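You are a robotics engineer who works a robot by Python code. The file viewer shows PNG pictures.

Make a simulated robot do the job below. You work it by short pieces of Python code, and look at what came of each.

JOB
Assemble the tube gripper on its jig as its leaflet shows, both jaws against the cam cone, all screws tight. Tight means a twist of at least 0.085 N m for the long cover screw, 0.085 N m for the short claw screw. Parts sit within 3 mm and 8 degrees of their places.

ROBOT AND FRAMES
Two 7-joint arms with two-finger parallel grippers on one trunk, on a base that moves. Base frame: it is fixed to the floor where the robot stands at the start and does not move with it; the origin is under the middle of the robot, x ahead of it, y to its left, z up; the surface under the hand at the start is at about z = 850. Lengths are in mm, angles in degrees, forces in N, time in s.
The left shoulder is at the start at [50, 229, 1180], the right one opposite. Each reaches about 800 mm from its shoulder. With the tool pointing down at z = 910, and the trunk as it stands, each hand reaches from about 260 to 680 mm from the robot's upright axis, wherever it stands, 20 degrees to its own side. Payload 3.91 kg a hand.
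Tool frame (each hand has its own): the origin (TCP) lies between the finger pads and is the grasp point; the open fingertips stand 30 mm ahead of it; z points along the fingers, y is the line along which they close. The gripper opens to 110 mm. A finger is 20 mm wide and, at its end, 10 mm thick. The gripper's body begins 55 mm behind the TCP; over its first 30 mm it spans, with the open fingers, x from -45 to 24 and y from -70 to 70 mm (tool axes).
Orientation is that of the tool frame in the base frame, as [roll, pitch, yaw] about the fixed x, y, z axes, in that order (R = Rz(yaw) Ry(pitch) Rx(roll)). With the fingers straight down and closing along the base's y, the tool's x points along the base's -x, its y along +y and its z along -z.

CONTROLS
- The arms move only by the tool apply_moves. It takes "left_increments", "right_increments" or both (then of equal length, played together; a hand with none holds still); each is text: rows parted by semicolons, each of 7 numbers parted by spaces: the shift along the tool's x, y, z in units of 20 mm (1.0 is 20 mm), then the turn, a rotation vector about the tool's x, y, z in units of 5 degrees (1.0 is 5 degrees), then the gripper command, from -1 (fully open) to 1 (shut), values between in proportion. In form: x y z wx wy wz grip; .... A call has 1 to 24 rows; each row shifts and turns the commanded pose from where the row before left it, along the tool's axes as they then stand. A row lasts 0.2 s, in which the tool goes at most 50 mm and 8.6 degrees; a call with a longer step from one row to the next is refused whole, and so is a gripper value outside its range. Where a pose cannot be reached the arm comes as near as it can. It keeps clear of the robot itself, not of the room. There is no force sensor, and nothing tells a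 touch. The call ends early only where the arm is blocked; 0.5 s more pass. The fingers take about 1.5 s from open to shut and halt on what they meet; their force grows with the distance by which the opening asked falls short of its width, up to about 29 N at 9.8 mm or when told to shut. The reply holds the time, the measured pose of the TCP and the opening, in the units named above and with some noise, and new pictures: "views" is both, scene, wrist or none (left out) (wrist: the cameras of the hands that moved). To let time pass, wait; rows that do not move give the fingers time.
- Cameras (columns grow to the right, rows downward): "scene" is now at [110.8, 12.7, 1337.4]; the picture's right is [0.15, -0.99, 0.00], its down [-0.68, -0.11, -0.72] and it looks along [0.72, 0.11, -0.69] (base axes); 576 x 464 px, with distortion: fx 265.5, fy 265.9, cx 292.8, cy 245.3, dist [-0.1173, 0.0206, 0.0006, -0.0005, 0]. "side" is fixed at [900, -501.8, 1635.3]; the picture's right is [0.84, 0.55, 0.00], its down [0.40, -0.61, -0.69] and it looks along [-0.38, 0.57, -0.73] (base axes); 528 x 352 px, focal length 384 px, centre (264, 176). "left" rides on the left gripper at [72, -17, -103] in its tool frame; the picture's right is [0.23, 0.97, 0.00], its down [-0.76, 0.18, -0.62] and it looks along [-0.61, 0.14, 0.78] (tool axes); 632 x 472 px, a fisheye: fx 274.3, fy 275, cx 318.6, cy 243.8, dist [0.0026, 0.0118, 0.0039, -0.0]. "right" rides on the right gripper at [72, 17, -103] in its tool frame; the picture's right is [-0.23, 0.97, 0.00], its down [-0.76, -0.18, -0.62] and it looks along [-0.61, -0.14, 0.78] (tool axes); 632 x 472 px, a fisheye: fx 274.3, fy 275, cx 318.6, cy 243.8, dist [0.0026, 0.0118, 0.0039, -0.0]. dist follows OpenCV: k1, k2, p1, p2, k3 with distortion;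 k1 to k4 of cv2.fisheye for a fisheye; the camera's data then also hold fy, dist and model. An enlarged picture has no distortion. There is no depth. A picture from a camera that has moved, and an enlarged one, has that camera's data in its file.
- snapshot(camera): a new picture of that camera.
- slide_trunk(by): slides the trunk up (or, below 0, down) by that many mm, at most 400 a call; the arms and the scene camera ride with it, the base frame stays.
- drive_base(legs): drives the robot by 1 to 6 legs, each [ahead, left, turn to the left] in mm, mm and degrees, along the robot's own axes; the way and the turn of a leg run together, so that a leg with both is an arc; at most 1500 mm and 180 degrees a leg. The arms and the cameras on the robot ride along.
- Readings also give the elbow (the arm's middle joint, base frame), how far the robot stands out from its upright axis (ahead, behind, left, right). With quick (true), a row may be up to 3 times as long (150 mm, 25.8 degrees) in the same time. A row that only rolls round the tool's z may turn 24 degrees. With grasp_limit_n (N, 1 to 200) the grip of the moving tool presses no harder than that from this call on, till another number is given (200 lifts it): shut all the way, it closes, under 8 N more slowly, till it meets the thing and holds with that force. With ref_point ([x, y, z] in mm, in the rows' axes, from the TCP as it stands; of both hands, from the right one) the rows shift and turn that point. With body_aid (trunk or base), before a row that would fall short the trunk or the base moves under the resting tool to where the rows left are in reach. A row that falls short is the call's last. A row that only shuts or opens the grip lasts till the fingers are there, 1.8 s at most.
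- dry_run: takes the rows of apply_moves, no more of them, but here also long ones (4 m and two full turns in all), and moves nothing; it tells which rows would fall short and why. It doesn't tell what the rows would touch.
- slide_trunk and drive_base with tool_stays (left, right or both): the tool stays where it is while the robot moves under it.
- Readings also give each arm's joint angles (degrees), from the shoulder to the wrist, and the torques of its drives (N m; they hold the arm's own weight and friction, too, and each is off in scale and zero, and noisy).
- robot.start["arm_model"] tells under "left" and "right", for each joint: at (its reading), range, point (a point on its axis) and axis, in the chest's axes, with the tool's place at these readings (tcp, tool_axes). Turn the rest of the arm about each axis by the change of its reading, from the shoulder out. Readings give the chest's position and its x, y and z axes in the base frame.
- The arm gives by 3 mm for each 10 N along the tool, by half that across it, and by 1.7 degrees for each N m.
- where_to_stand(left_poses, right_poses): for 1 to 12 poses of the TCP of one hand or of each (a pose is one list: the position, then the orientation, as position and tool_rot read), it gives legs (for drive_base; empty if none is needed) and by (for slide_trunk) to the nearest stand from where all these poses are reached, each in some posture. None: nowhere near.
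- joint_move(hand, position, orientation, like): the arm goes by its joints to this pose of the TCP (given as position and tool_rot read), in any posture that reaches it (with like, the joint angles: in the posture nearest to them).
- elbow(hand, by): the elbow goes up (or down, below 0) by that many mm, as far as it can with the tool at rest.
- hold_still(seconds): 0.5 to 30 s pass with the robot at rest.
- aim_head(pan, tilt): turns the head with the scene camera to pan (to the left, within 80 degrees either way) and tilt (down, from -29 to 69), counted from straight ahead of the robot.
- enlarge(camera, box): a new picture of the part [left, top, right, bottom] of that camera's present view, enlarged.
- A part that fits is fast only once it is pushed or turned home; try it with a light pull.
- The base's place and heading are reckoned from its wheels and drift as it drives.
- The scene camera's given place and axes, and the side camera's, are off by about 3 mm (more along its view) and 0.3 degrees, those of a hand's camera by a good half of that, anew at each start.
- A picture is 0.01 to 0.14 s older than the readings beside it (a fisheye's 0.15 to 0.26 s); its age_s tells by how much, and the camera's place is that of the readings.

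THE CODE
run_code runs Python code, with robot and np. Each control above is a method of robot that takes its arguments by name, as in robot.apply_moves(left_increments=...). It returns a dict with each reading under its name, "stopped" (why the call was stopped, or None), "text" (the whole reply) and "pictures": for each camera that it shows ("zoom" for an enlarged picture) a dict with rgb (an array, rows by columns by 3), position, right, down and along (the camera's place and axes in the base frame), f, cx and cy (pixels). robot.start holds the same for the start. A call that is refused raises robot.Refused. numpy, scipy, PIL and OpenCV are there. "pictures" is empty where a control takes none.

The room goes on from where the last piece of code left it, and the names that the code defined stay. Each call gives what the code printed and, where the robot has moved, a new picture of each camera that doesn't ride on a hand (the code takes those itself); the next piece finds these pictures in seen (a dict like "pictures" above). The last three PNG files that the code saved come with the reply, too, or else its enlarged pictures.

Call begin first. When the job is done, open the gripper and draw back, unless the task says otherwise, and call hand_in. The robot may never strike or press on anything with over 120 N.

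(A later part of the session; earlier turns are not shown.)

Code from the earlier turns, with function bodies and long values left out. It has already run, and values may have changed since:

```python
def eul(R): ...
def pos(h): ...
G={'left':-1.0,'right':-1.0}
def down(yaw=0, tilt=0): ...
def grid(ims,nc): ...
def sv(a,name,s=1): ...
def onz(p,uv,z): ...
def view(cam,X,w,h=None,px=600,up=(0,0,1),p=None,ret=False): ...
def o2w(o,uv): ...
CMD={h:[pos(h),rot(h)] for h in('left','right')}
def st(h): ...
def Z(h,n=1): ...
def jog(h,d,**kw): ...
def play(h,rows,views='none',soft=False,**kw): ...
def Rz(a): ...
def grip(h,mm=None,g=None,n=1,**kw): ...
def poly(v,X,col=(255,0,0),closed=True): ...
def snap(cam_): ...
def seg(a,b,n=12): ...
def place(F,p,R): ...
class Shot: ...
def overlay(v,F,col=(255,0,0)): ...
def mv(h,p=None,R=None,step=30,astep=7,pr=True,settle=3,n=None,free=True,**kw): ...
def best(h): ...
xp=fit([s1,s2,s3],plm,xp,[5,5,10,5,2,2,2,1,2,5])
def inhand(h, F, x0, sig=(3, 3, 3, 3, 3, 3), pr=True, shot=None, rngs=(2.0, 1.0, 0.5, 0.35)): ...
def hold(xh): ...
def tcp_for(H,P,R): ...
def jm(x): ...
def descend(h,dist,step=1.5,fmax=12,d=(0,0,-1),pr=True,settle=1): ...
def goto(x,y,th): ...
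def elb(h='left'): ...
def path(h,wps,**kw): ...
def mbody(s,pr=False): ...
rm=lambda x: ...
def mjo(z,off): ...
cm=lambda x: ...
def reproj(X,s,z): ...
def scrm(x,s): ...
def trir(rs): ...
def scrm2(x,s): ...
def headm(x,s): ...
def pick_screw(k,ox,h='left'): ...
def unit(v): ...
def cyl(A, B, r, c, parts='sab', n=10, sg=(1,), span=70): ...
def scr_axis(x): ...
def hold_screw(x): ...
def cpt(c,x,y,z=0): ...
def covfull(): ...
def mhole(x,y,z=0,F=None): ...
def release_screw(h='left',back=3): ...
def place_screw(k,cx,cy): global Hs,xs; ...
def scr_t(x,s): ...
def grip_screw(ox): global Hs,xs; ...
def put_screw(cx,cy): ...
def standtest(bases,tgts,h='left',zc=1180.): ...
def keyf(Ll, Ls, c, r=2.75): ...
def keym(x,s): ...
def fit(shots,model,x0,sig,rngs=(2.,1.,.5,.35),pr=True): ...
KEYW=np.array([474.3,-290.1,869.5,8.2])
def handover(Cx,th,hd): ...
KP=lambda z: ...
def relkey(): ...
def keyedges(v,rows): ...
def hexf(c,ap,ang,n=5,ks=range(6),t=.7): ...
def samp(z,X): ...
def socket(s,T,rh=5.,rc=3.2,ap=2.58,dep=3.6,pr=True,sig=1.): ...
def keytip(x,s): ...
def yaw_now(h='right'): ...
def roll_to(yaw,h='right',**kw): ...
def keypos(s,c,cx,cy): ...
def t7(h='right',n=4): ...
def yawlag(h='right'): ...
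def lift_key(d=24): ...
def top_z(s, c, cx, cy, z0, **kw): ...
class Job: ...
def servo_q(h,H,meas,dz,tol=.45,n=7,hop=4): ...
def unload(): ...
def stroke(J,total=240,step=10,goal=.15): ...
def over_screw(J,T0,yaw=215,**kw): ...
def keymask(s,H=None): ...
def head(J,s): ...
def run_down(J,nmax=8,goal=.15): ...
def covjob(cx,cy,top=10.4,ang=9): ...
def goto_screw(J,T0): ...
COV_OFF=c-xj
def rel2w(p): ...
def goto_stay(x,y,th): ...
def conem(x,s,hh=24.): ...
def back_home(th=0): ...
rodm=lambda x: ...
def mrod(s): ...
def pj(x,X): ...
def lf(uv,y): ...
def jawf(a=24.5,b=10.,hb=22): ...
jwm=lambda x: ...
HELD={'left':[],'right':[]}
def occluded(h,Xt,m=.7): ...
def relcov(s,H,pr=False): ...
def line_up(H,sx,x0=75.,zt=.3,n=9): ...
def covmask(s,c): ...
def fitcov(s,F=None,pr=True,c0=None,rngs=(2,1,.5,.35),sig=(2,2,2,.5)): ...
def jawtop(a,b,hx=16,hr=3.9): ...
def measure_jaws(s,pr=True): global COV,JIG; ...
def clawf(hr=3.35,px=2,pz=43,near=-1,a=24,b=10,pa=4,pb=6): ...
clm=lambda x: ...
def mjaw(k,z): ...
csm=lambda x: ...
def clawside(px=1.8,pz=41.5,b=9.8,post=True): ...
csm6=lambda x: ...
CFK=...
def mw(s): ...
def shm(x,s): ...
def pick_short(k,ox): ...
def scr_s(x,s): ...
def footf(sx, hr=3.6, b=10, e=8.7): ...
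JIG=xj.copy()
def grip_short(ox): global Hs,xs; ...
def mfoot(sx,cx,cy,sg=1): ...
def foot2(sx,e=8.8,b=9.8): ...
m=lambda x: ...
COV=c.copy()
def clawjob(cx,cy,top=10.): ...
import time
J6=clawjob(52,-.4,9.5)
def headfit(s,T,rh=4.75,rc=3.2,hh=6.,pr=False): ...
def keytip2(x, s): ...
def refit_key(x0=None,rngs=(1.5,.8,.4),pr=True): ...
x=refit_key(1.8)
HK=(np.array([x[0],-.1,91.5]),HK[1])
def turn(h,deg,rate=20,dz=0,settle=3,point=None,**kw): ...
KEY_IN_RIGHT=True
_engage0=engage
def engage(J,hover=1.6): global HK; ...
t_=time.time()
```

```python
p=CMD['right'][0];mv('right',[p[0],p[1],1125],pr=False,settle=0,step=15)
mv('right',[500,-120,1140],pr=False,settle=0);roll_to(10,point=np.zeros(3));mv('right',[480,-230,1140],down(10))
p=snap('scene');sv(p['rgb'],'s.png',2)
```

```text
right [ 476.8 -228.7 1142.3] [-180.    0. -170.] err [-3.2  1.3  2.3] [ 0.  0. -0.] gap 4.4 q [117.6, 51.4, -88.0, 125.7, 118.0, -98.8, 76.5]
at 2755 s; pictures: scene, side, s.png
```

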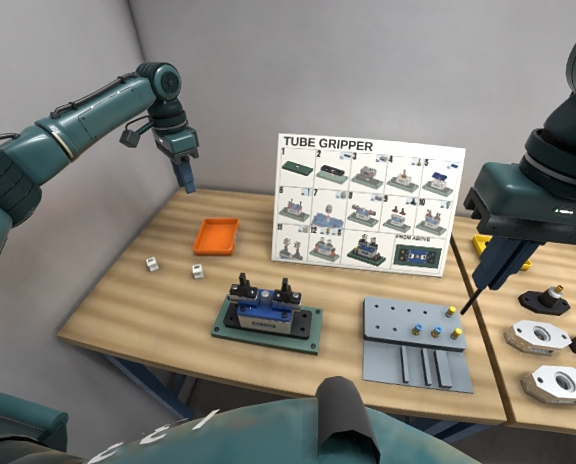

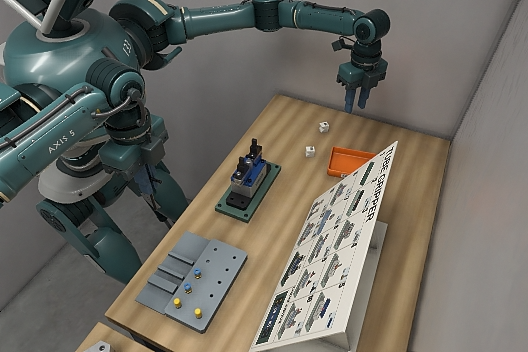

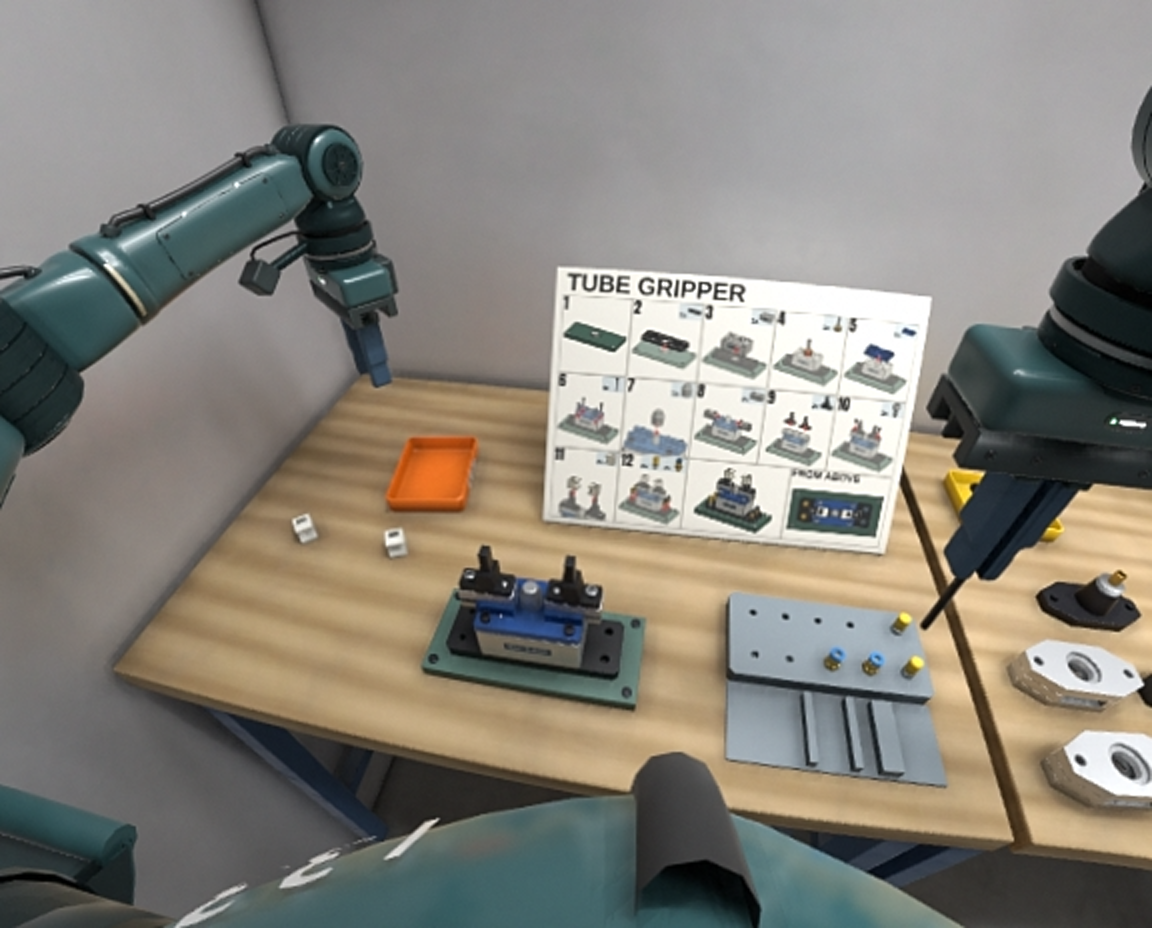

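```python
a=robot.enlarge(camera='scene',box=[272,220,348,268])['pictures']['zoom']['rgb'];b=robot.enlarge(camera='scene',box=[342,228,450,280])['pictures']['zoom']['rgb']
sv(a,'a.png',1.6);sv(b,'b.png',1.6);print(a.shape,b.shape)
import os;print(sorted(os.listdir('.')))
```

```text
(461, 576, 3) (461, 576, 3)
['.link', '.mark', '.new', '.shown', 'a.png', 'b.png', 'c.png', 'l0.png', 'l1.png', 'l2.png', 'now.json', 'pics', 'printed.txt', 's.png']
at 2755 s; pictures: a.png, b.png
```

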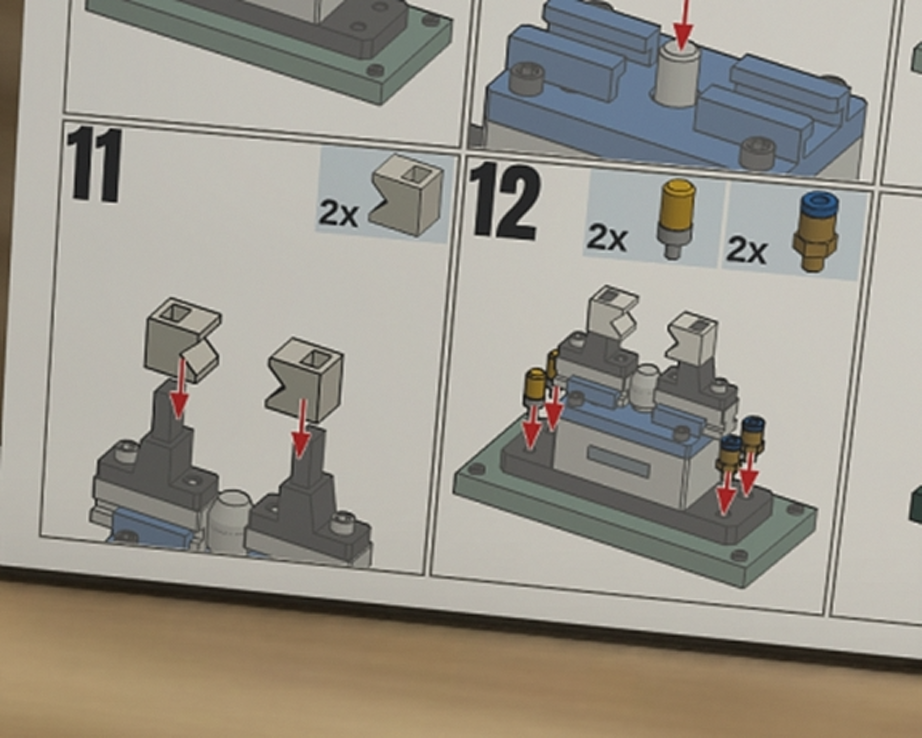

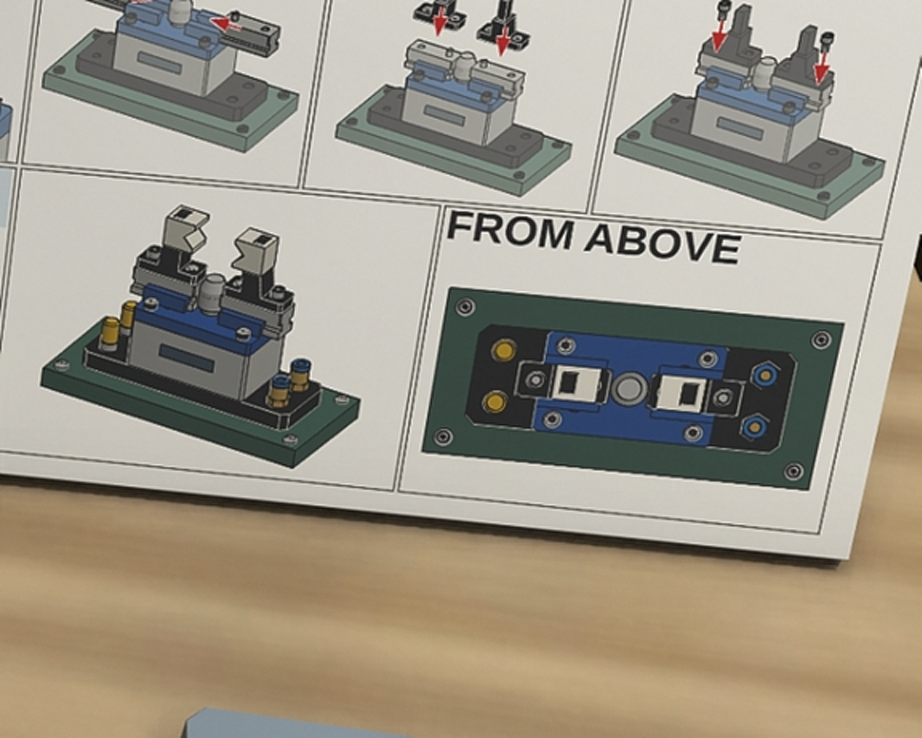

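```python
PL,RL,PR,RR=handover([490,-100,1090],45,10);print(PL,PR)
mv('right',PR+[0,-60,30],RR,pr=False,settle=0);mv('right',PR,RR,settle=4)
grip('left',26,n=0)
path('left',[([600,180,1090],down(-40)),([520,70,1140],down(-80)),(PL-60*RL[:,2],RL)],settle=1)
play('left',Z('left',3));print(relkey())
s=Shot('left','t');v=s.view([-20,0,82],130,px=600,gain=1.4,up=(0,0,-1));poly(v,np.array([[38,0,82.3],[-53,0,82.3],[-53,34,82.3]]),closed=False);sv(v,'a.png')
```

```text
[ 480.75  -47.56 1068.29] [ 490. -100. 1090.]
right [ 486.2  -98.2 1090.7] [ 135.     0.  -170.1] err [-3.8  1.8  0.7] [-0.   0.  -0.1] gap 4.4 q [94.9, 53.3, -87.0, 126.9, 111.3, -50.9, 69.1]
left [ 474.2   -6.5 1110. ] [-179.9   44.9  100.1] err [ 0.81 -0.72 -0.72] [0.09 0.09 0.03] gap 26.3 q [85.9, 49.9, -70.7, 125.2, 108.6, -61.1, -15.4]
  elbow [318.2, 381.9, 1165.8] wall gap 105
(array([-3.16, 56.45, -1.93]), array([0.01, 0.  , 1.  ]), array([-1.  ,  0.  ,  0.01]))
at 2765 s; pictures: scene, side, a.png
```

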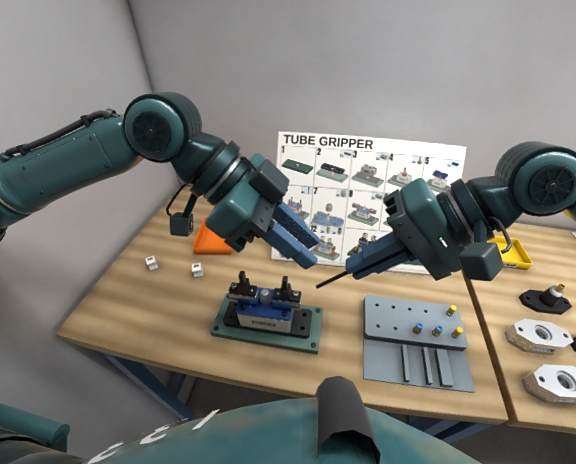

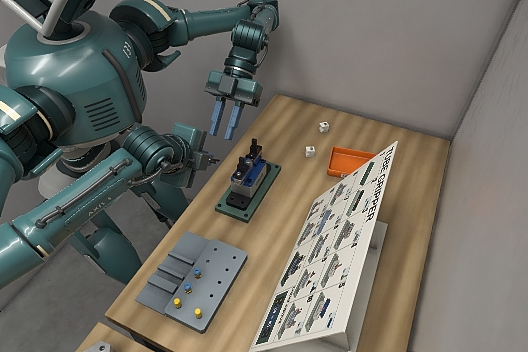

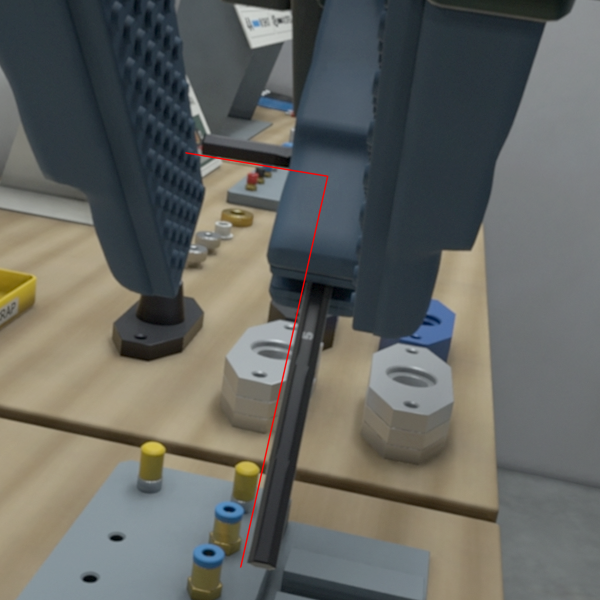

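```python
k=np.mean([relkey()[0] for i in range(3)],0);print(k)
jog('left',RR@(np.array([1.1,20,0])-k),pr=False,settle=4,free=False)
k=np.mean([relkey()[0] for i in range(3)],0);print(k)
d=RR@(np.array([1.1,0,0])-k);descend('left',np.linalg.norm(d),step=5,d=unit(d),fmax=8);play('left',Z('left',2))
k=np.mean([relkey()[0] for i in range(3)],0);print(k)
s=Shot('left','t');v=s.view([-10,0,22],110,px=600,gain=1.4,up=(0,0,-1));poly(v,np.array([[38,0,22.3],[-53,0,22.3],[-53,34,22.3]]),closed=False);sv(v,'a.png')
```

```text
[-3.16 56.45 -1.93]
[ 0.84 20.16 -0.04]
4.0:3,-0,0 8.1:-0,1,2 12.1:1,2,1 16.1:1,1,1 20.2:1,1,0
  cmd [ 475.64  -44.62 1069.3 ] err [-0.54 -0.18  0.2 ]
[2.54 0.8  0.32]
at 2770 s; pictures: scene, side, a.png
```

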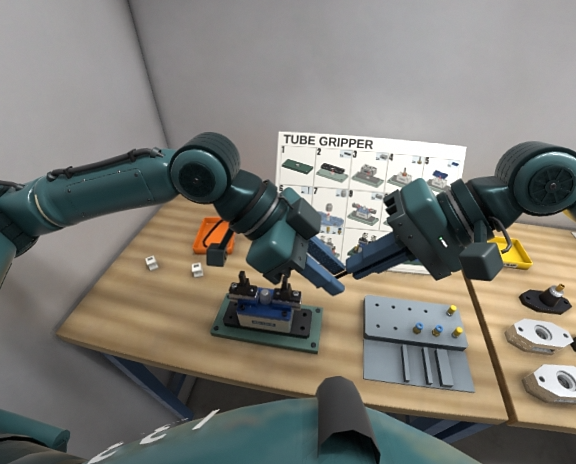

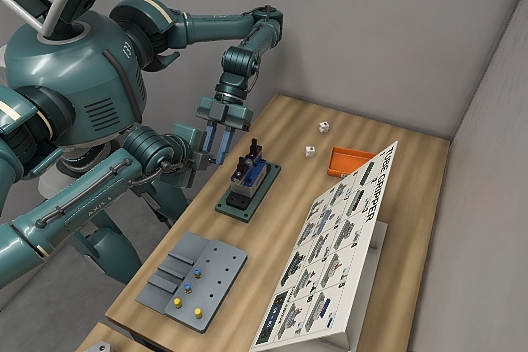

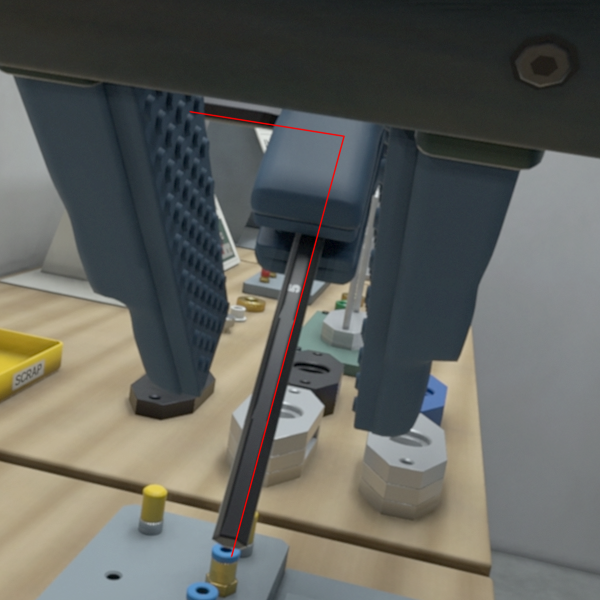

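```python
jog('left',RR@np.array([-1.2,0,0]),pr=False,free=False)
g=grip('left',g=1,n=3);print('left gap',g)
assert 3.5<g<6.5
print('right gap',grip('right',24,n=2));KEY_IN_RIGHT=False
descend('right',45,step=15,d=-RR[:,2],fmax=8);jog('right',-RR[:,2]*50,pr=False);st('left')
s=Shot('left','t');v=s.view([-10,0,22],110,px=600,gain=1.4,up=(0,0,-1));poly(v,np.array([[38,0,22.3],[-53,0,22.3],[-53,34,22.3]]),closed=False);sv(v,'a.png')
```

```text
left gap 4.4
right gap 23.4
15.0:-1,1,-1 30.0:-2,-1,1 45.0:-1,1,-0
  cmd [ 495.15 -131.16 1121.89] err [-2.05  1.56  2.31]
left [ 476.6  -43.9 1069.5] [-179.7   45.3  100.1] err [-0.22  0.51  0.2 ] [-0.33  0.16 -0.11] gap 4.4 q [82.1, 43.7, -75.6, 125.7, 97.9, -55.7, -10.0]
at 2777 s; pictures: scene, side, a.png
```

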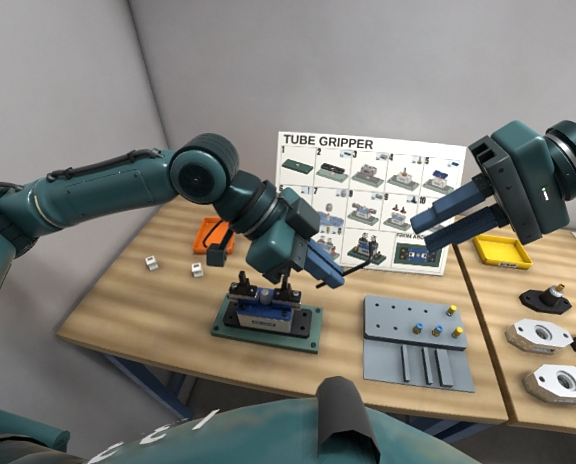

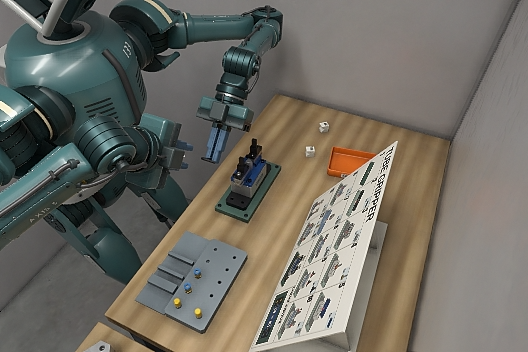

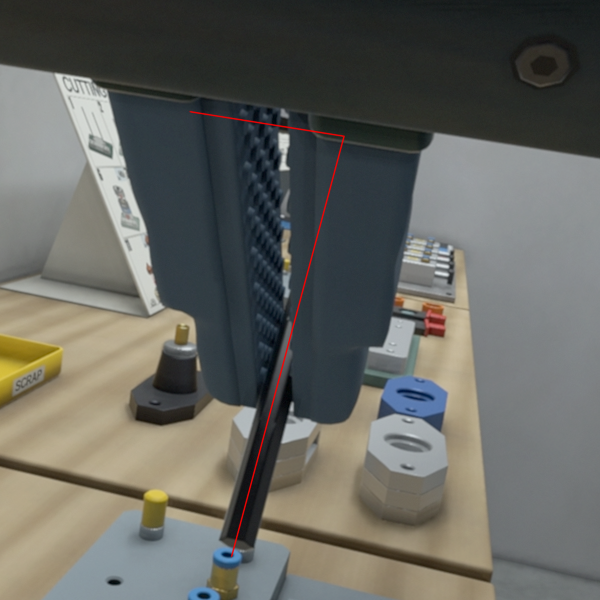

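```python
path('right',[([490,-300,1170],down(10)),([500,-430,1150],down(10))],settle=1)
mv('left',[500,-130,1060],down(-81.8),settle=4)
P,R=best('left');vs=[]
for cam_ in('scene','side'):
    v=view(cam_,P+R@[-20,10,22],130,130,500,ret=True)
    print(type(v))
    poly(v,P+np.array([[38,0,22.3],[-53,0,22.3],[-53,34,22.3]])@R.T,closed=False);vs.append(v['rgb'])
sv(grid(vs,2),'a.png')
```

```text
right [ 498.7 -428.8 1151.3] [ 179.9   -0.1 -170.1] err [-1.3  1.2  1.3] [ 0.08  0.12 -0.1 ] gap 23.4 q [115.2, 85.1, -83.1, 120.6, 109.6, -115.8, 40.1]
  elbow [314.4, -621.4, 1203.1] wall gap 1097
left [ 502.1 -130.4 1060.2] [179.9   0.   98.1] err [ 2.1 -0.4  0.2] [ 0.01 -0.1  -0.1 ] gap 4.4 q [101.3, 1.6, -89.2, 94.4, 101.2, -90.3, 1.1]
<class 'dict'>
<class 'dict'>
at 2783 s; pictures: scene, side, a.png
```

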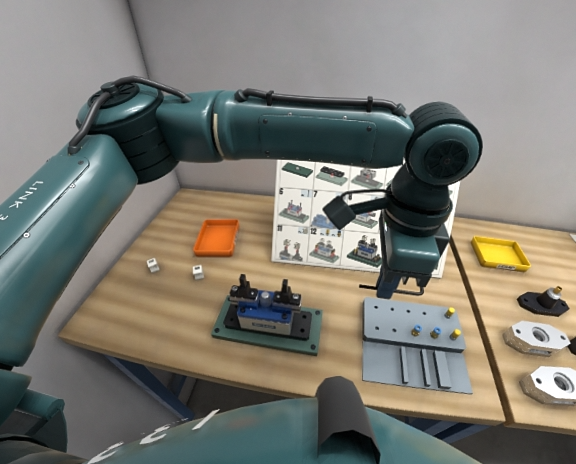

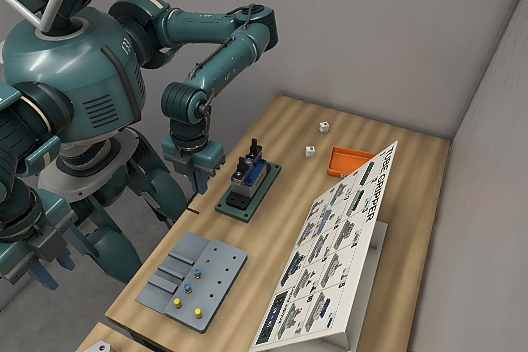

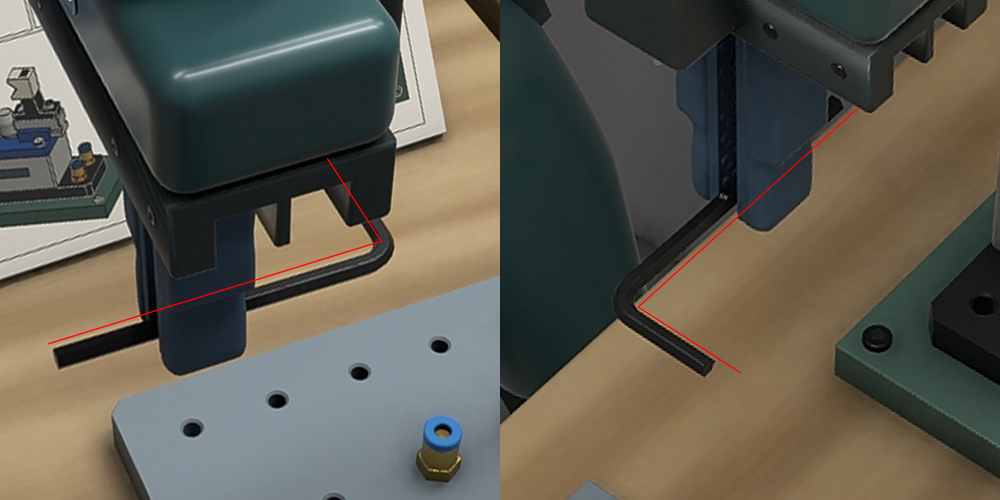

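```python
R=down(-81.8);Tk=cpt(KEYW,0,53)+[0,0,22.3];print(Tk)
path('left',[(Tk+[0,0,130],R),(Tk+[0,0,35],R)],settle=3)
s=Shot('left');o=s.ortho(cpt(KEYW,0,45),130,px=650,gain=1.4)
poly(o,np.array([cpt(KEYW,0,91),cpt(KEYW,0,0),cpt(KEYW,34,0)]),closed=False)
poly(o,np.array([cpt(KEYW,a,53+b) for a,b in((-21,-10),(21,-10),(21,10),(-21,10))]),col=(0,255,0))
v=view('side',cpt(KEYW,0,45,10),170,170,650,ret=True)
sv(grid([o['rgb'],v['rgb']],2),'a.png')
```

```text
[ 466.74 -237.64  891.8 ]
left [ 466.6 -238.8  928.3] [179.9   0.1  98.1] err [-0.11 -0.87  1.13] [-0.06 -0.08 -0.07] gap 4.4 q [90.2, -19.0, -101.6, 80.8, 92.0, -78.4, 7.8]
  elbow [443.3, 55.0, 1175.0] wall gap 445
Traceback (most recent call last):
  File "code176", line 4, in <module>
    poly(o,np.array([cpt(KEYW,0,91),cpt(KEYW,0,0),cpt(KEYW,34,0)]),closed=False)
    ~~~~^^^^^^^^^^^^^^^^^^^^^^^^^^^^^^^^^^^^^^^^^^^^^^^^^^^^^^^^^^^^^^^^^^^^^^^^
  File "code27", line 19, in poly
    cv2.polylines(v['rgb'],[np.round(proj(v,X).reshape(-1,2)*16).astype(np.int32)],closed,col,1,cv2.LINE_AA,4)
                                     ~~~~^^^^^
  File "code5", line 14, in proj
    X=np.array(X,float).reshape(-1,3); c=(X-np.array(p['position'],float))@np.linalg.inv(camR(p)).T
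                                                     ~^^^^^^^^^^^^
KeyError: 'position'
at 2786 s; pictures: scene, side, 7626_zoom.png
```

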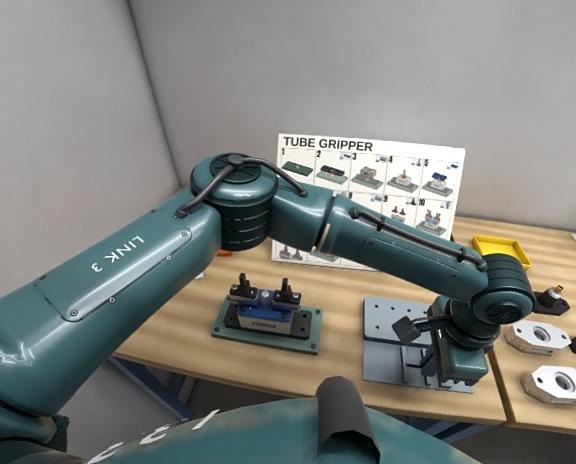

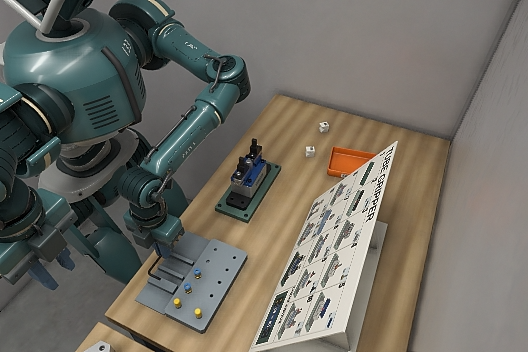

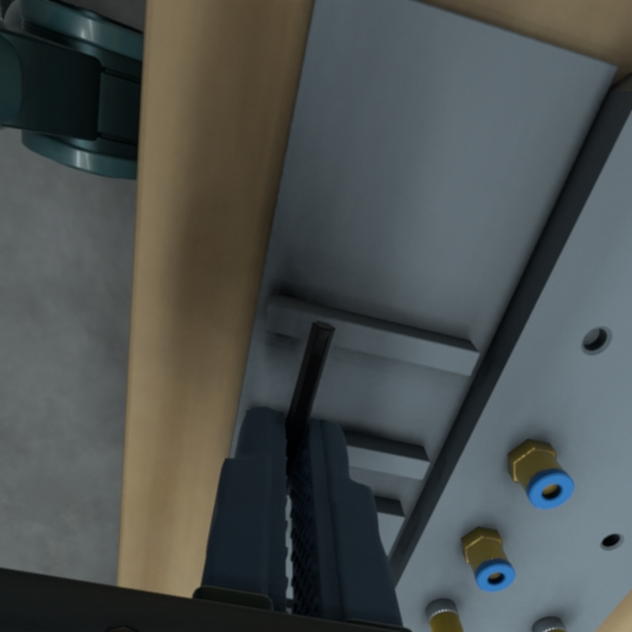

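```python
s=Shot('left');v=s.view(cpt(KEYW,0,50),130,px=650,gain=1.6)
poly(v,np.array([cpt(KEYW,0,91),cpt(KEYW,0,0),cpt(KEYW,34,0)]),closed=False)
poly(v,np.array([cpt(KEYW,a,53+b,-2.5) for a,b in((-21,-10),(21,-10),(21,10),(-21,10))]),col=(0,255,0))
v2=view('side',cpt(KEYW,0,45,10),170,170,650,ret=True)
sv(grid([v['rgb'],v2['rgb']],2),'a.png')
```

```text
at 2786 s; pictures: a.png
```

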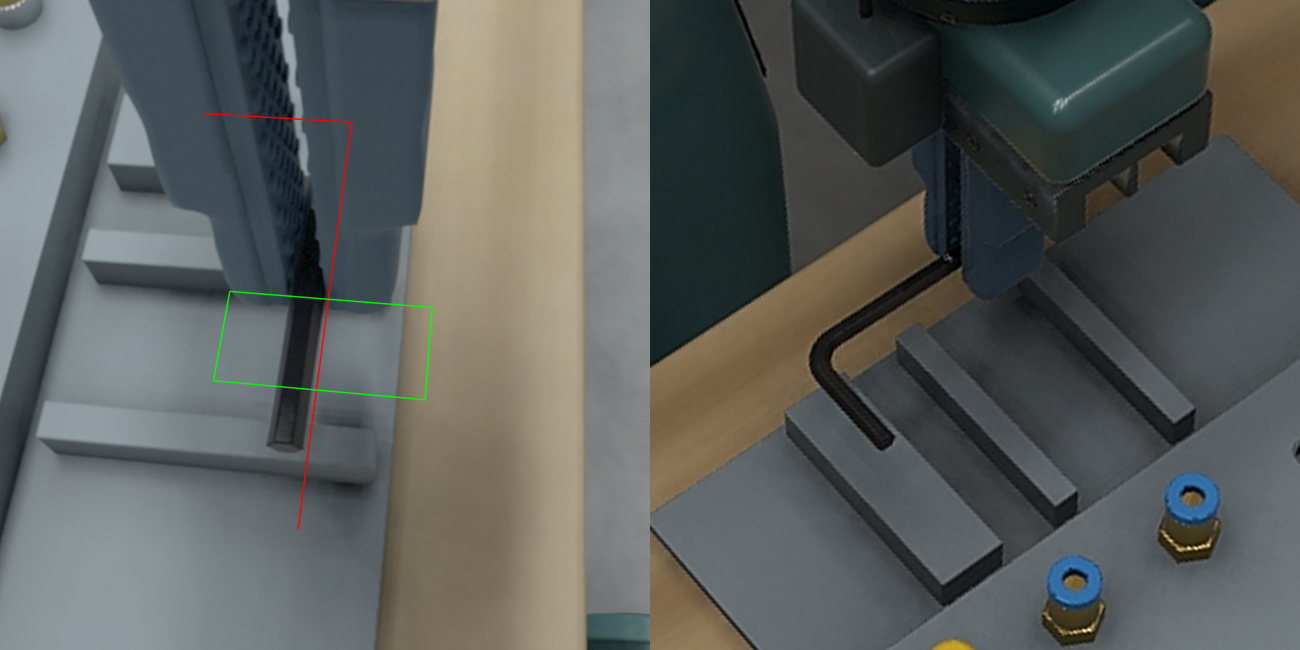

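```python
mv('left',Tk+[0,0,8],pr=False,step=8)
d,F=descend('left',14,step=1,fmax=5);print(pos('left'))
assert d>5
jog('left',[0,0,1.2],pr=False,free=False);grip('left',22,n=2);jog('left',[0,0,20],step=7,pr=False,free=False,settle=0);jog('left',[0,0,60],pr=False,settle=4)
s=Shot('left');v=s.view(cpt(KEYW,0,50),130,px=600,gain=1.6)
poly(v,np.array([cpt(KEYW,0,91),cpt(KEYW,0,0),cpt(KEYW,34,0)]),closed=False)
v2=view('side',cpt(KEYW,20,45,10),170,170,600,ret=True)
sv(grid([v['rgb'],v2['rgb']],2),'a.png')
```

```text
1.0:-0,1,0 2.0:-0,-0,1 3.0:-1,1,-0 4.0:-1,1,1 5.0:-1,1,1 6.0:0,0,-2 7.0:-1,1,2 8.0:1,-1,1 9.0:-1,1,3 10.0:-1,2,9 CONTACT
  cmd [ 466.73 -237.59  890.02] err [-0.43  0.39  3.28]
[ 466.3 -237.2  893.3]
at 2797 s; pictures: scene, side, a.png
```

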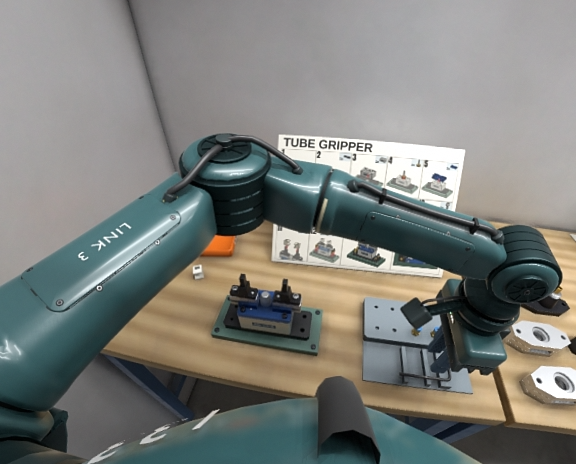

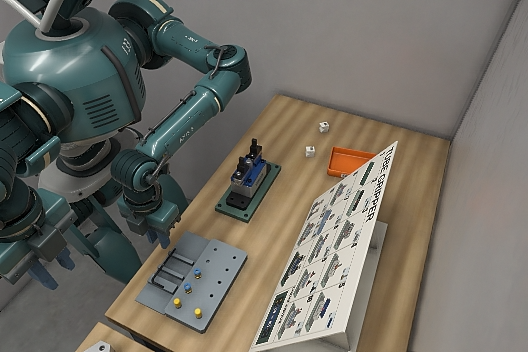

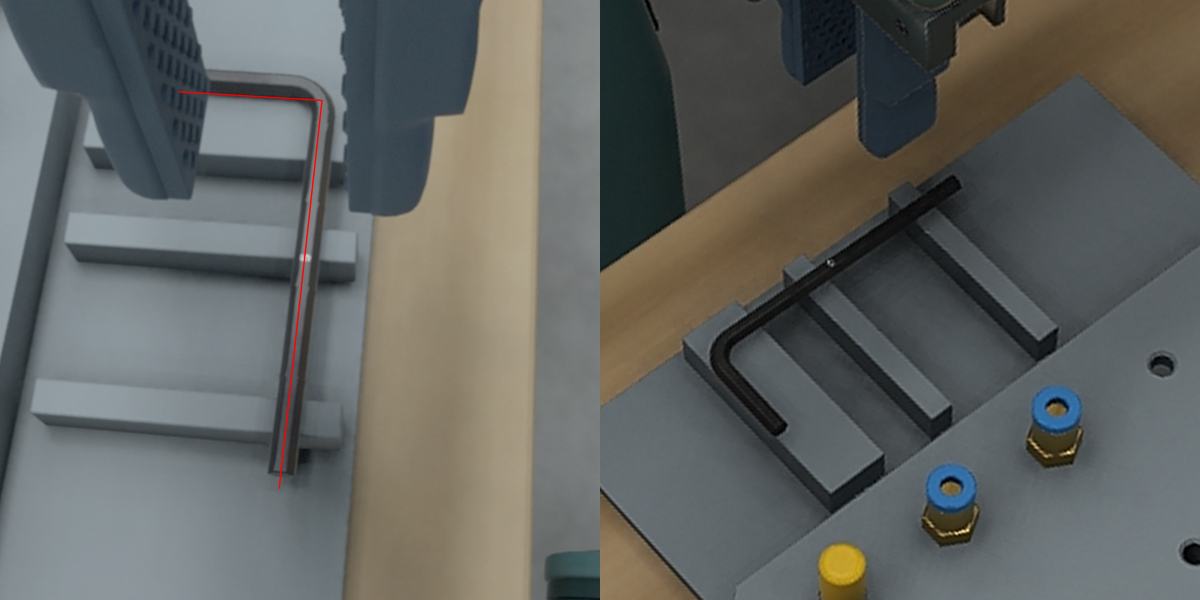

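```python
path('left',[([470,-200,1090],down(-81)),([550,0,1100],down(-60))],settle=1)
mv('right',rel2w([360,-300,1150]),pr=True)
goto(90,-210,0);st('left');elb();st('right')
```

```text
left [ 550.5    0.9 1098.1] [-179.7    0.   120.1] err [ 0.5  0.9 -1.9] [-0.15  0.26  0.1 ] gap 21.7 q [103.6, 21.1, -87.8, 95.4, 103.7, -95.7, 5.7]
  elbow [408.7, 265.2, 1253.3] wall gap 232
right [ 539.7 -338.3 1149.9] [ 180.    -0.1 -170.1] err [-1.84  2.21 -0.1 ] [-0.02  0.1  -0.1 ] gap 23.4 q [111.2, 67.2, -83.4, 116.1, 109.7, -109.3, 52.6]
base [85.2, -211.3, -0.1] chest [87.0, -211.6, 1182.7] out [493.0, 295.0, 377.0, 571.0]
left [ 518.1 -174.6 1096.9] [-179.7    0.   110.1] err [0. 0. 0.] [0. 0. 0.] gap 21.7 q [103.7, 21.0, -87.8, 95.4, 103.7, -95.7, 5.7]
  elbow [427.6, 108.1, 1253.7] wall gap 391
right [ 449.6 -508.  1150.6] [179.9   0.  179.9] err [0. 0. 0.] [0. 0. 0.] gap 23.4 q [111.2, 67.3, -83.4, 116.1, 109.7, -109.3, 52.6]
at 2805 s; pictures: scene, side
```

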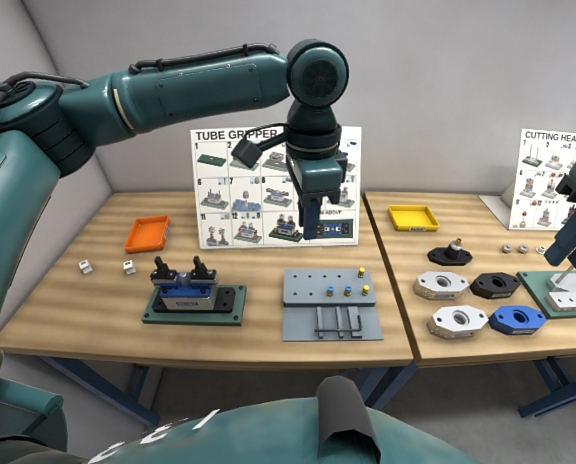

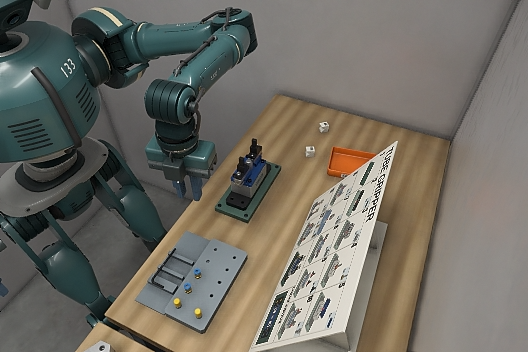

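```python
grip('left',50,n=0)
path('left',[([540,100,1080],down(-60)),([557,263,1000],down(-80)),([557,263,950],down(-80))],settle=3)
sA=Shot('left');v=sA.view([557,263,862],50,px=600,gain=1.0);v2=sA.view([537,390,862],50,px=600) if sA.vis(np.array([[537,390,862.]]))[0] else v
sv(grid([v['rgb'],v2['rgb']],2),'a.png')
```

```text
left [555.5 264.5 951.3] [180.    0.2 100.3] err [-1.12  1.13  0.98] [-0.15 -0.03  0.23] gap 49.6 q [85.5, 70.7, -91.2, 81.7, 89.5, -84.3, -68.5]
  elbow [258.6, 301.7, 1169.6] wall gap 176
at 2812 s; pictures: scene, side, a.png
```

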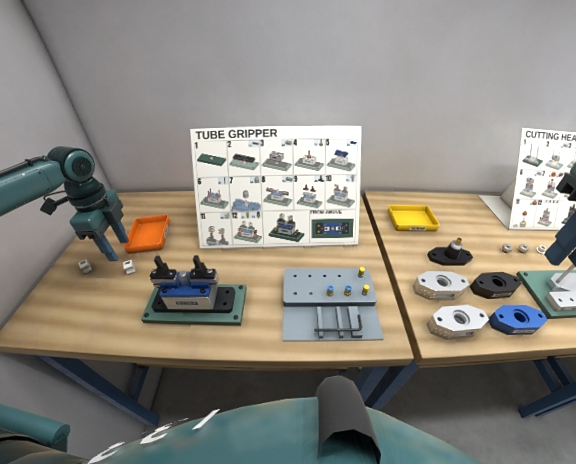

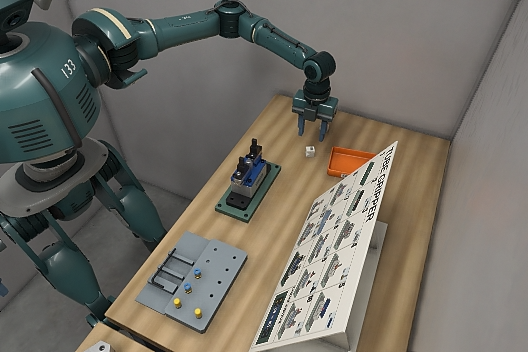

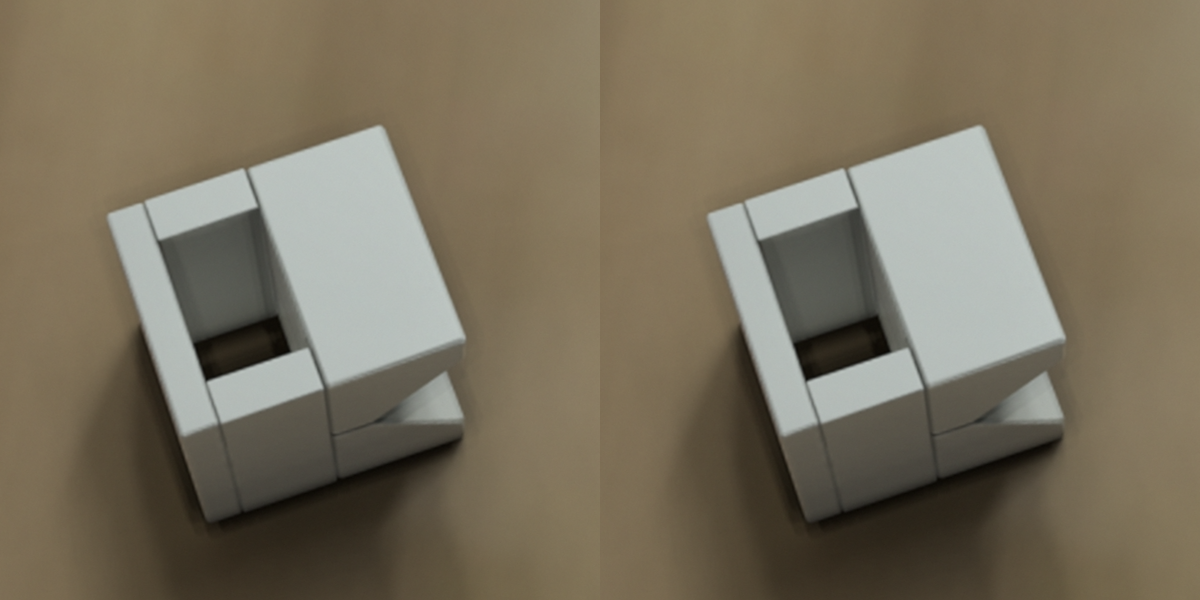

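```python
o=sA.ortho([557,263,874],40,px=600)
print(o2w(o,(300,300)))
pts=np.array([(108,214),(383,125),(466,338),(183,434),(160,240),(258,208),(311,349),(208,380)],float)
W=np.array([onz(v,p,874) for p in pts]).reshape(-1,3);print(W.round(1))
ex=unit(W[1]-W[0]+W[2]-W[3]);yawA=np.degrees(np.arctan2(ex[1],ex[0]));cA=W[4:].mean(0);print(yawA,cA,((W-cA)@Rz(yawA)).round(1))
def padf(bk=7.3,fr=16,w=10,a=4.3,b=6.3,h=24,bottom=True):
    z=-.15
    F=[seg([-bk,w-1.5,z],[-bk,-w+1.5,z],12),seg([fr,-w+1.5,z],[fr,w-1.5,z],12),seg([fr-1.5,w,z],[-bk+1.2,w,z],12),seg([-bk+1.2,-w,z],[fr-1.5,-w,z],12)]
    F+=[seg([-a,b-1,0],[-a,-b+1,0],8),seg([a,b-1,0],[a,-b+1,0],8),seg([a-1,b,0],[-a+1,b,0],6),seg([a-1,-b,0],[-a+1,-b,0],6)]
    return F
pdm=lambda x:place(padf(*x[4:9]),x[:3],x[3])
x=fit(sA,pdm,[*cA,yawA,7.3,16,10,4.3,6.3],[1,1,0,2,.5,.5,.5,.3,.3],rngs=(1,.6,.35));PA=x.copy()
v1=overlay(sA.view(cA-[0,0,8],44,px=500),pdm(x))['rgb']
R=down(yawA);mv('left',np.r_[cA[:2],945]+Rz(yawA)@[3,0,0],R,settle=4)
sB=Shot('left');x2=fit(sB,pdm,x,[2,2,2,1,0,0,0,0,0],rngs=(2,1,.6,.35))
sv(grid([v1,overlay(sB.view(cA-[0,0,8],44,px=500),pdm(x2))['rgb']],2),'a.png')
```

```text
[556.97 262.97 874.  ]
[[571.8 264.4 874. ]
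 [552.9 251.1 874. ]
 [541.7 266.9 874. ]
 [560.4 280.3 874. ]
 [567.1 265.4 874. ]
 [560.4 260.7 874. ]
 [553.  271.  874. ]
 [559.9 275.6 874. ]]
-144.73423496464525 [560.11 268.2  874.  ] [[-7.4  9.9  0. ]
 [15.8  9.8  0. ]
 [15.8 -9.6  0. ]
 [-7.3 -9.7  0. ]
 [-4.1  6.3  0. ]
 [ 4.   6.3  0. ]
 [ 4.2 -6.4  0. ]
 [-4.1 -6.2  0. ]]
fit [ 560.2   268.11  874.   -144.76    7.58   15.81    9.89    4.37    6.26] good 72/76 0:12/0.07 1:12/0.01 2:12/0.05 3:12/0.03 4:8/0.02 5:8/0.05 6:6/0.01 7:6/0.01
left [556.5 267.  944.9] [179.9   0.   35.2] err [-1.16  0.54 -0.1 ] [-0.08 -0.06 -0.07] gap 49.6 q [84.0, 70.4, -90.8, 81.0, 89.0, -83.3, -133.9]
fit [ 559.74  268.23  873.57 -144.36    7.58   15.81    9.89    4.37    6.26] good 76/76 0:12/0.05 1:12/0.03 2:12/0.06 3:12/0.07 4:8/0.11 5:8/0.06 6:6/0.04 7:6/0.06
at 2815 s; pictures: scene, side, a.png
```

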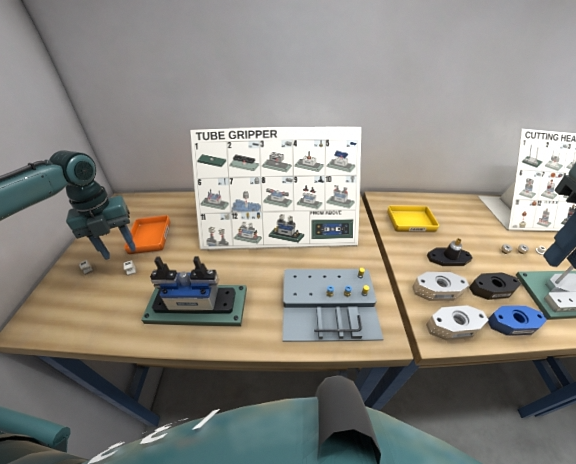

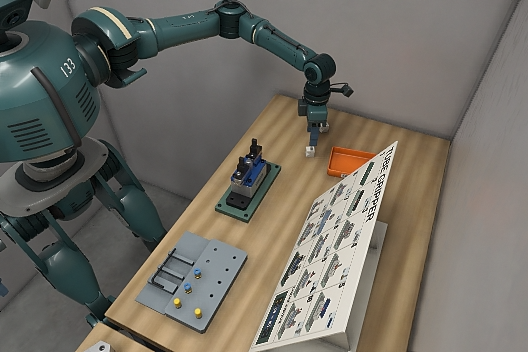

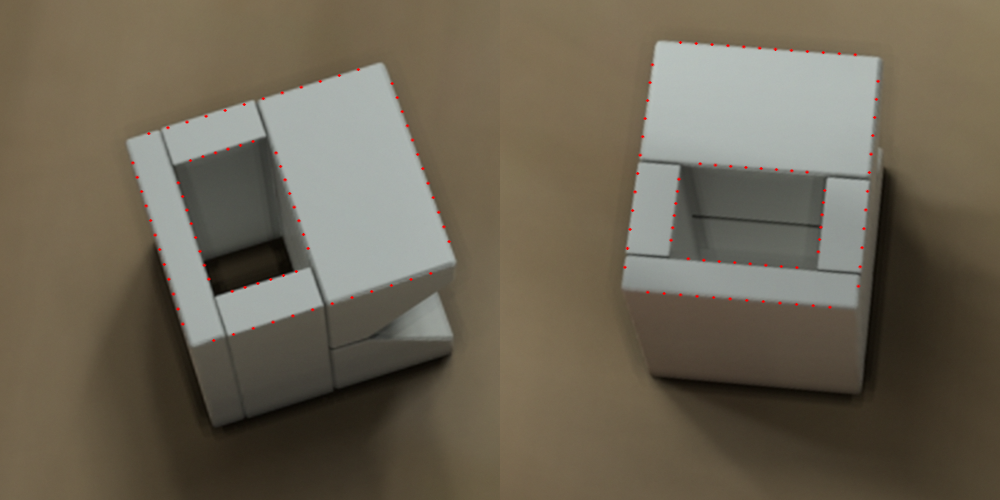

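```python
PD=dict(bk=7.5,fr=15.8,w=9.9,a=4.35,b=6.28)
def padf2(h=24):
    return padf(**PD)+[seg([-7.5,8.5,-h+.2],[-7.5,-8.5,-h+.2],12)]
def pick_pad(P):
    R=down(P[3]);grip('left',36,n=0)
    mv('left',cpt(P,3,0,45),R,pr=False,settle=4,step=10)
    s=Shot('left');x=fit(s,lambda x:place(padf(**PD),x[:3],x[3]),P[:4],[2,2,.5,1],rngs=(2,1,.6,.35));pick_pad.v=overlay(s.view(x[:3]-[0,0,8],44,px=400),place(padf2(),x[:3],x[3]))['rgb']
    x[2]=874.;t=cpt(x,3,0,12);p=CMD['left'][0]+t-s.P;mv('left',p+[0,0,22],down(x[3]),pr=False,settle=1)
    d,F=descend('left',22,step=5.5,fmax=8)
    assert d>21.9
    print('gap',grip('left',g=1,n=3))
    descend('left',6,step=3,d=(0,0,1),fmax=15);jog('left',[0,0,60],settle=4,pr=False)
def grip_pad():
    global HP,xp
    F=padf(**PD)
    xp,s,m=inhand('left',F,[3,0,12,0,0,0],sig=(2,.5,1,1,.01,1.5))
    F2=padf2();xp,s,m=inhand('left',F2,xp,sig=(1,.3,1,1,.01,1.5),shot=s,rngs=(1,.6,.35))
    grip_pad.v=overlay(s.view([3,0,22],44,px=400,up=(0,0,-1)),m(xp))['rgb']
    P,R=hold(xp);HP=(P+R@[0,0,-24],R);print('hole bottom in tool',HP[0],'\n',R.round(3))
    HELD['left']=[([xp[0]-16,-10,11.5],[xp[0]+7.7,10,36.2])]
pick_pad(np.r_[x2[:2],874,x2[3]]);grip_pad();sv(grid([pick_pad.v,grip_pad.v],2),'a.png',1.3)
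```

```text
fit [ 560.1   268.09  873.72 -144.36] good 65/76 0:12/0.09 1:12/0.03 2:12/0.04 3:12/0.06 4:8/0.15 5:8/0.07 6:6/0.06 7:6/0.05
5.5:-0,1,-1 11.0:-0,0,1 16.5:0,-0,-1 22.0:0,0,-0
  cmd [558.59 266.96 886.07] err [1.41 0.94 0.63]
gap 19.4
3.0:0,-0,1 6.0:0,-1,-1
  cmd [558.59 266.96 892.07] err [ 0.01  0.04 -0.37]
fit [ 2.47  0.01 12.76  0.05 -0.    0.51] good 41/52 0:12/0.03 1:10/0.01 4:8/0.27 5:8/0.02 6:6/0.02 7:6/0.02
fit [ 2.37  0.03 12.93  0.05 -0.    0.43] good 53/64 0:12/0.02 1:10/0.00 4:8/0.27 5:8/0.03 6:6/0.01 7:6/0.01 8:12/0.00
hole bottom in tool [ 2.55  0.03 36.93] 
 [[-1.    0.   -0.01]
 [ 0.    1.    0.  ]
 [ 0.01 -0.   -1.  ]]
at 2824 s; pictures: scene, side, a.png
```

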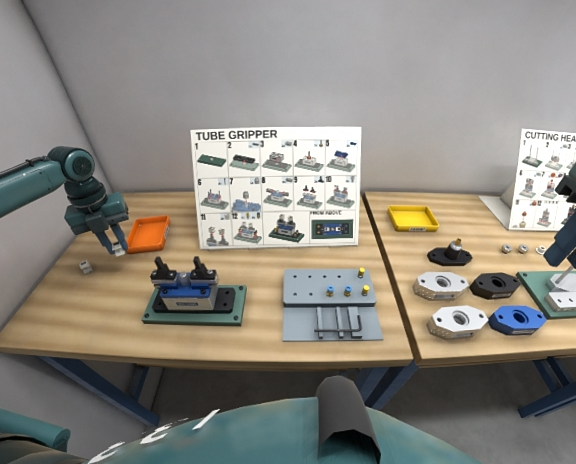

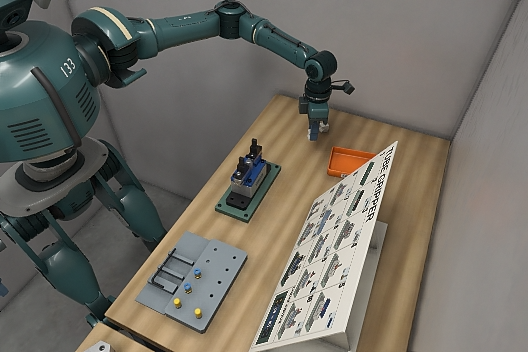

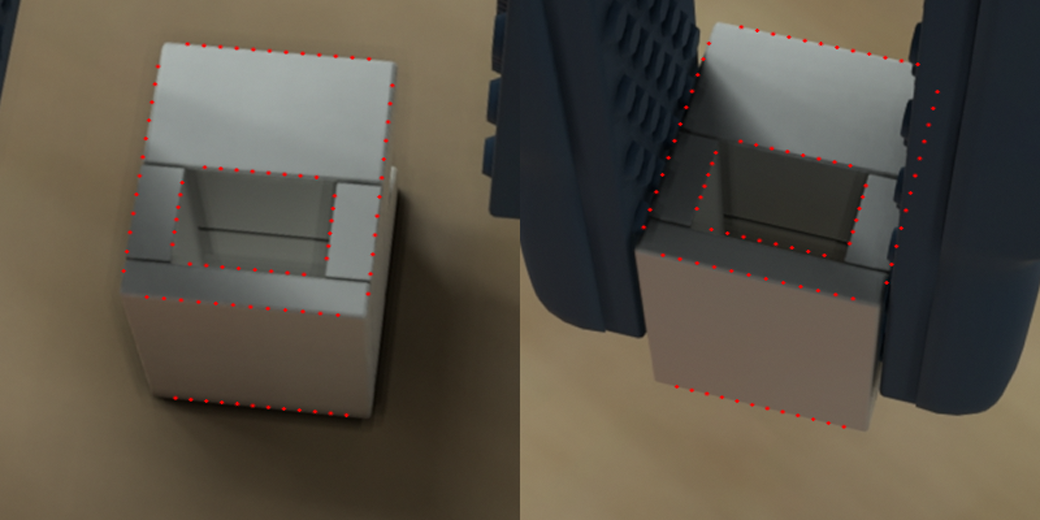

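```python
T=cpt(COV,-33,0,71.5);P1,R1=tcp_for(HP,T+[0,0,22],COV[3]);print(P1,eul(R1))
path('left',[([557,263,1075],down(-110)),([P1[0],P1[1],1075],R1),(P1,R1)],settle=3)
s=Shot('left');xj=fit(s,jm,JIG,[4,4,3,1],rngs=(4,2,1,.5,.35));c=fitcov(s,CFK,c0=xj+COV_OFF,sig=(1,1,.5,.3))
T=cpt(c,-33,0,71.5)
v=s.view(T-[0,0,15],70,px=700,gain=1.8);poly(v,np.array([cpt(c,-33+a,b,71.5) for a,b in((-4,-6),(4,-6),(4,6),(-4,6))]));sv(v,'a.png')
```

```text
[ 484.2    85.56 1058.08] [180.     0.43  99.38]
left [ 484.7   85.6 1057.8] [179.8   0.6  99.4] err [ 0.45  0.04 -0.25] [-0.12 -0.2   0.02] gap 19.4 q [97.8, 67.7, -86.0, 115.6, 97.8, -98.3, -32.0]
  elbow [271.5, 298.2, 1200.6] wall gap 181
fit [489.54  55.97 864.19   8.5 ] good 60/60 0:20/0.00 1:20/0.00 2:20/0.02
fit [489.52  54.92 927.41 -79.99] good 79/106
at 2829 s; pictures: scene, side, a.png
```

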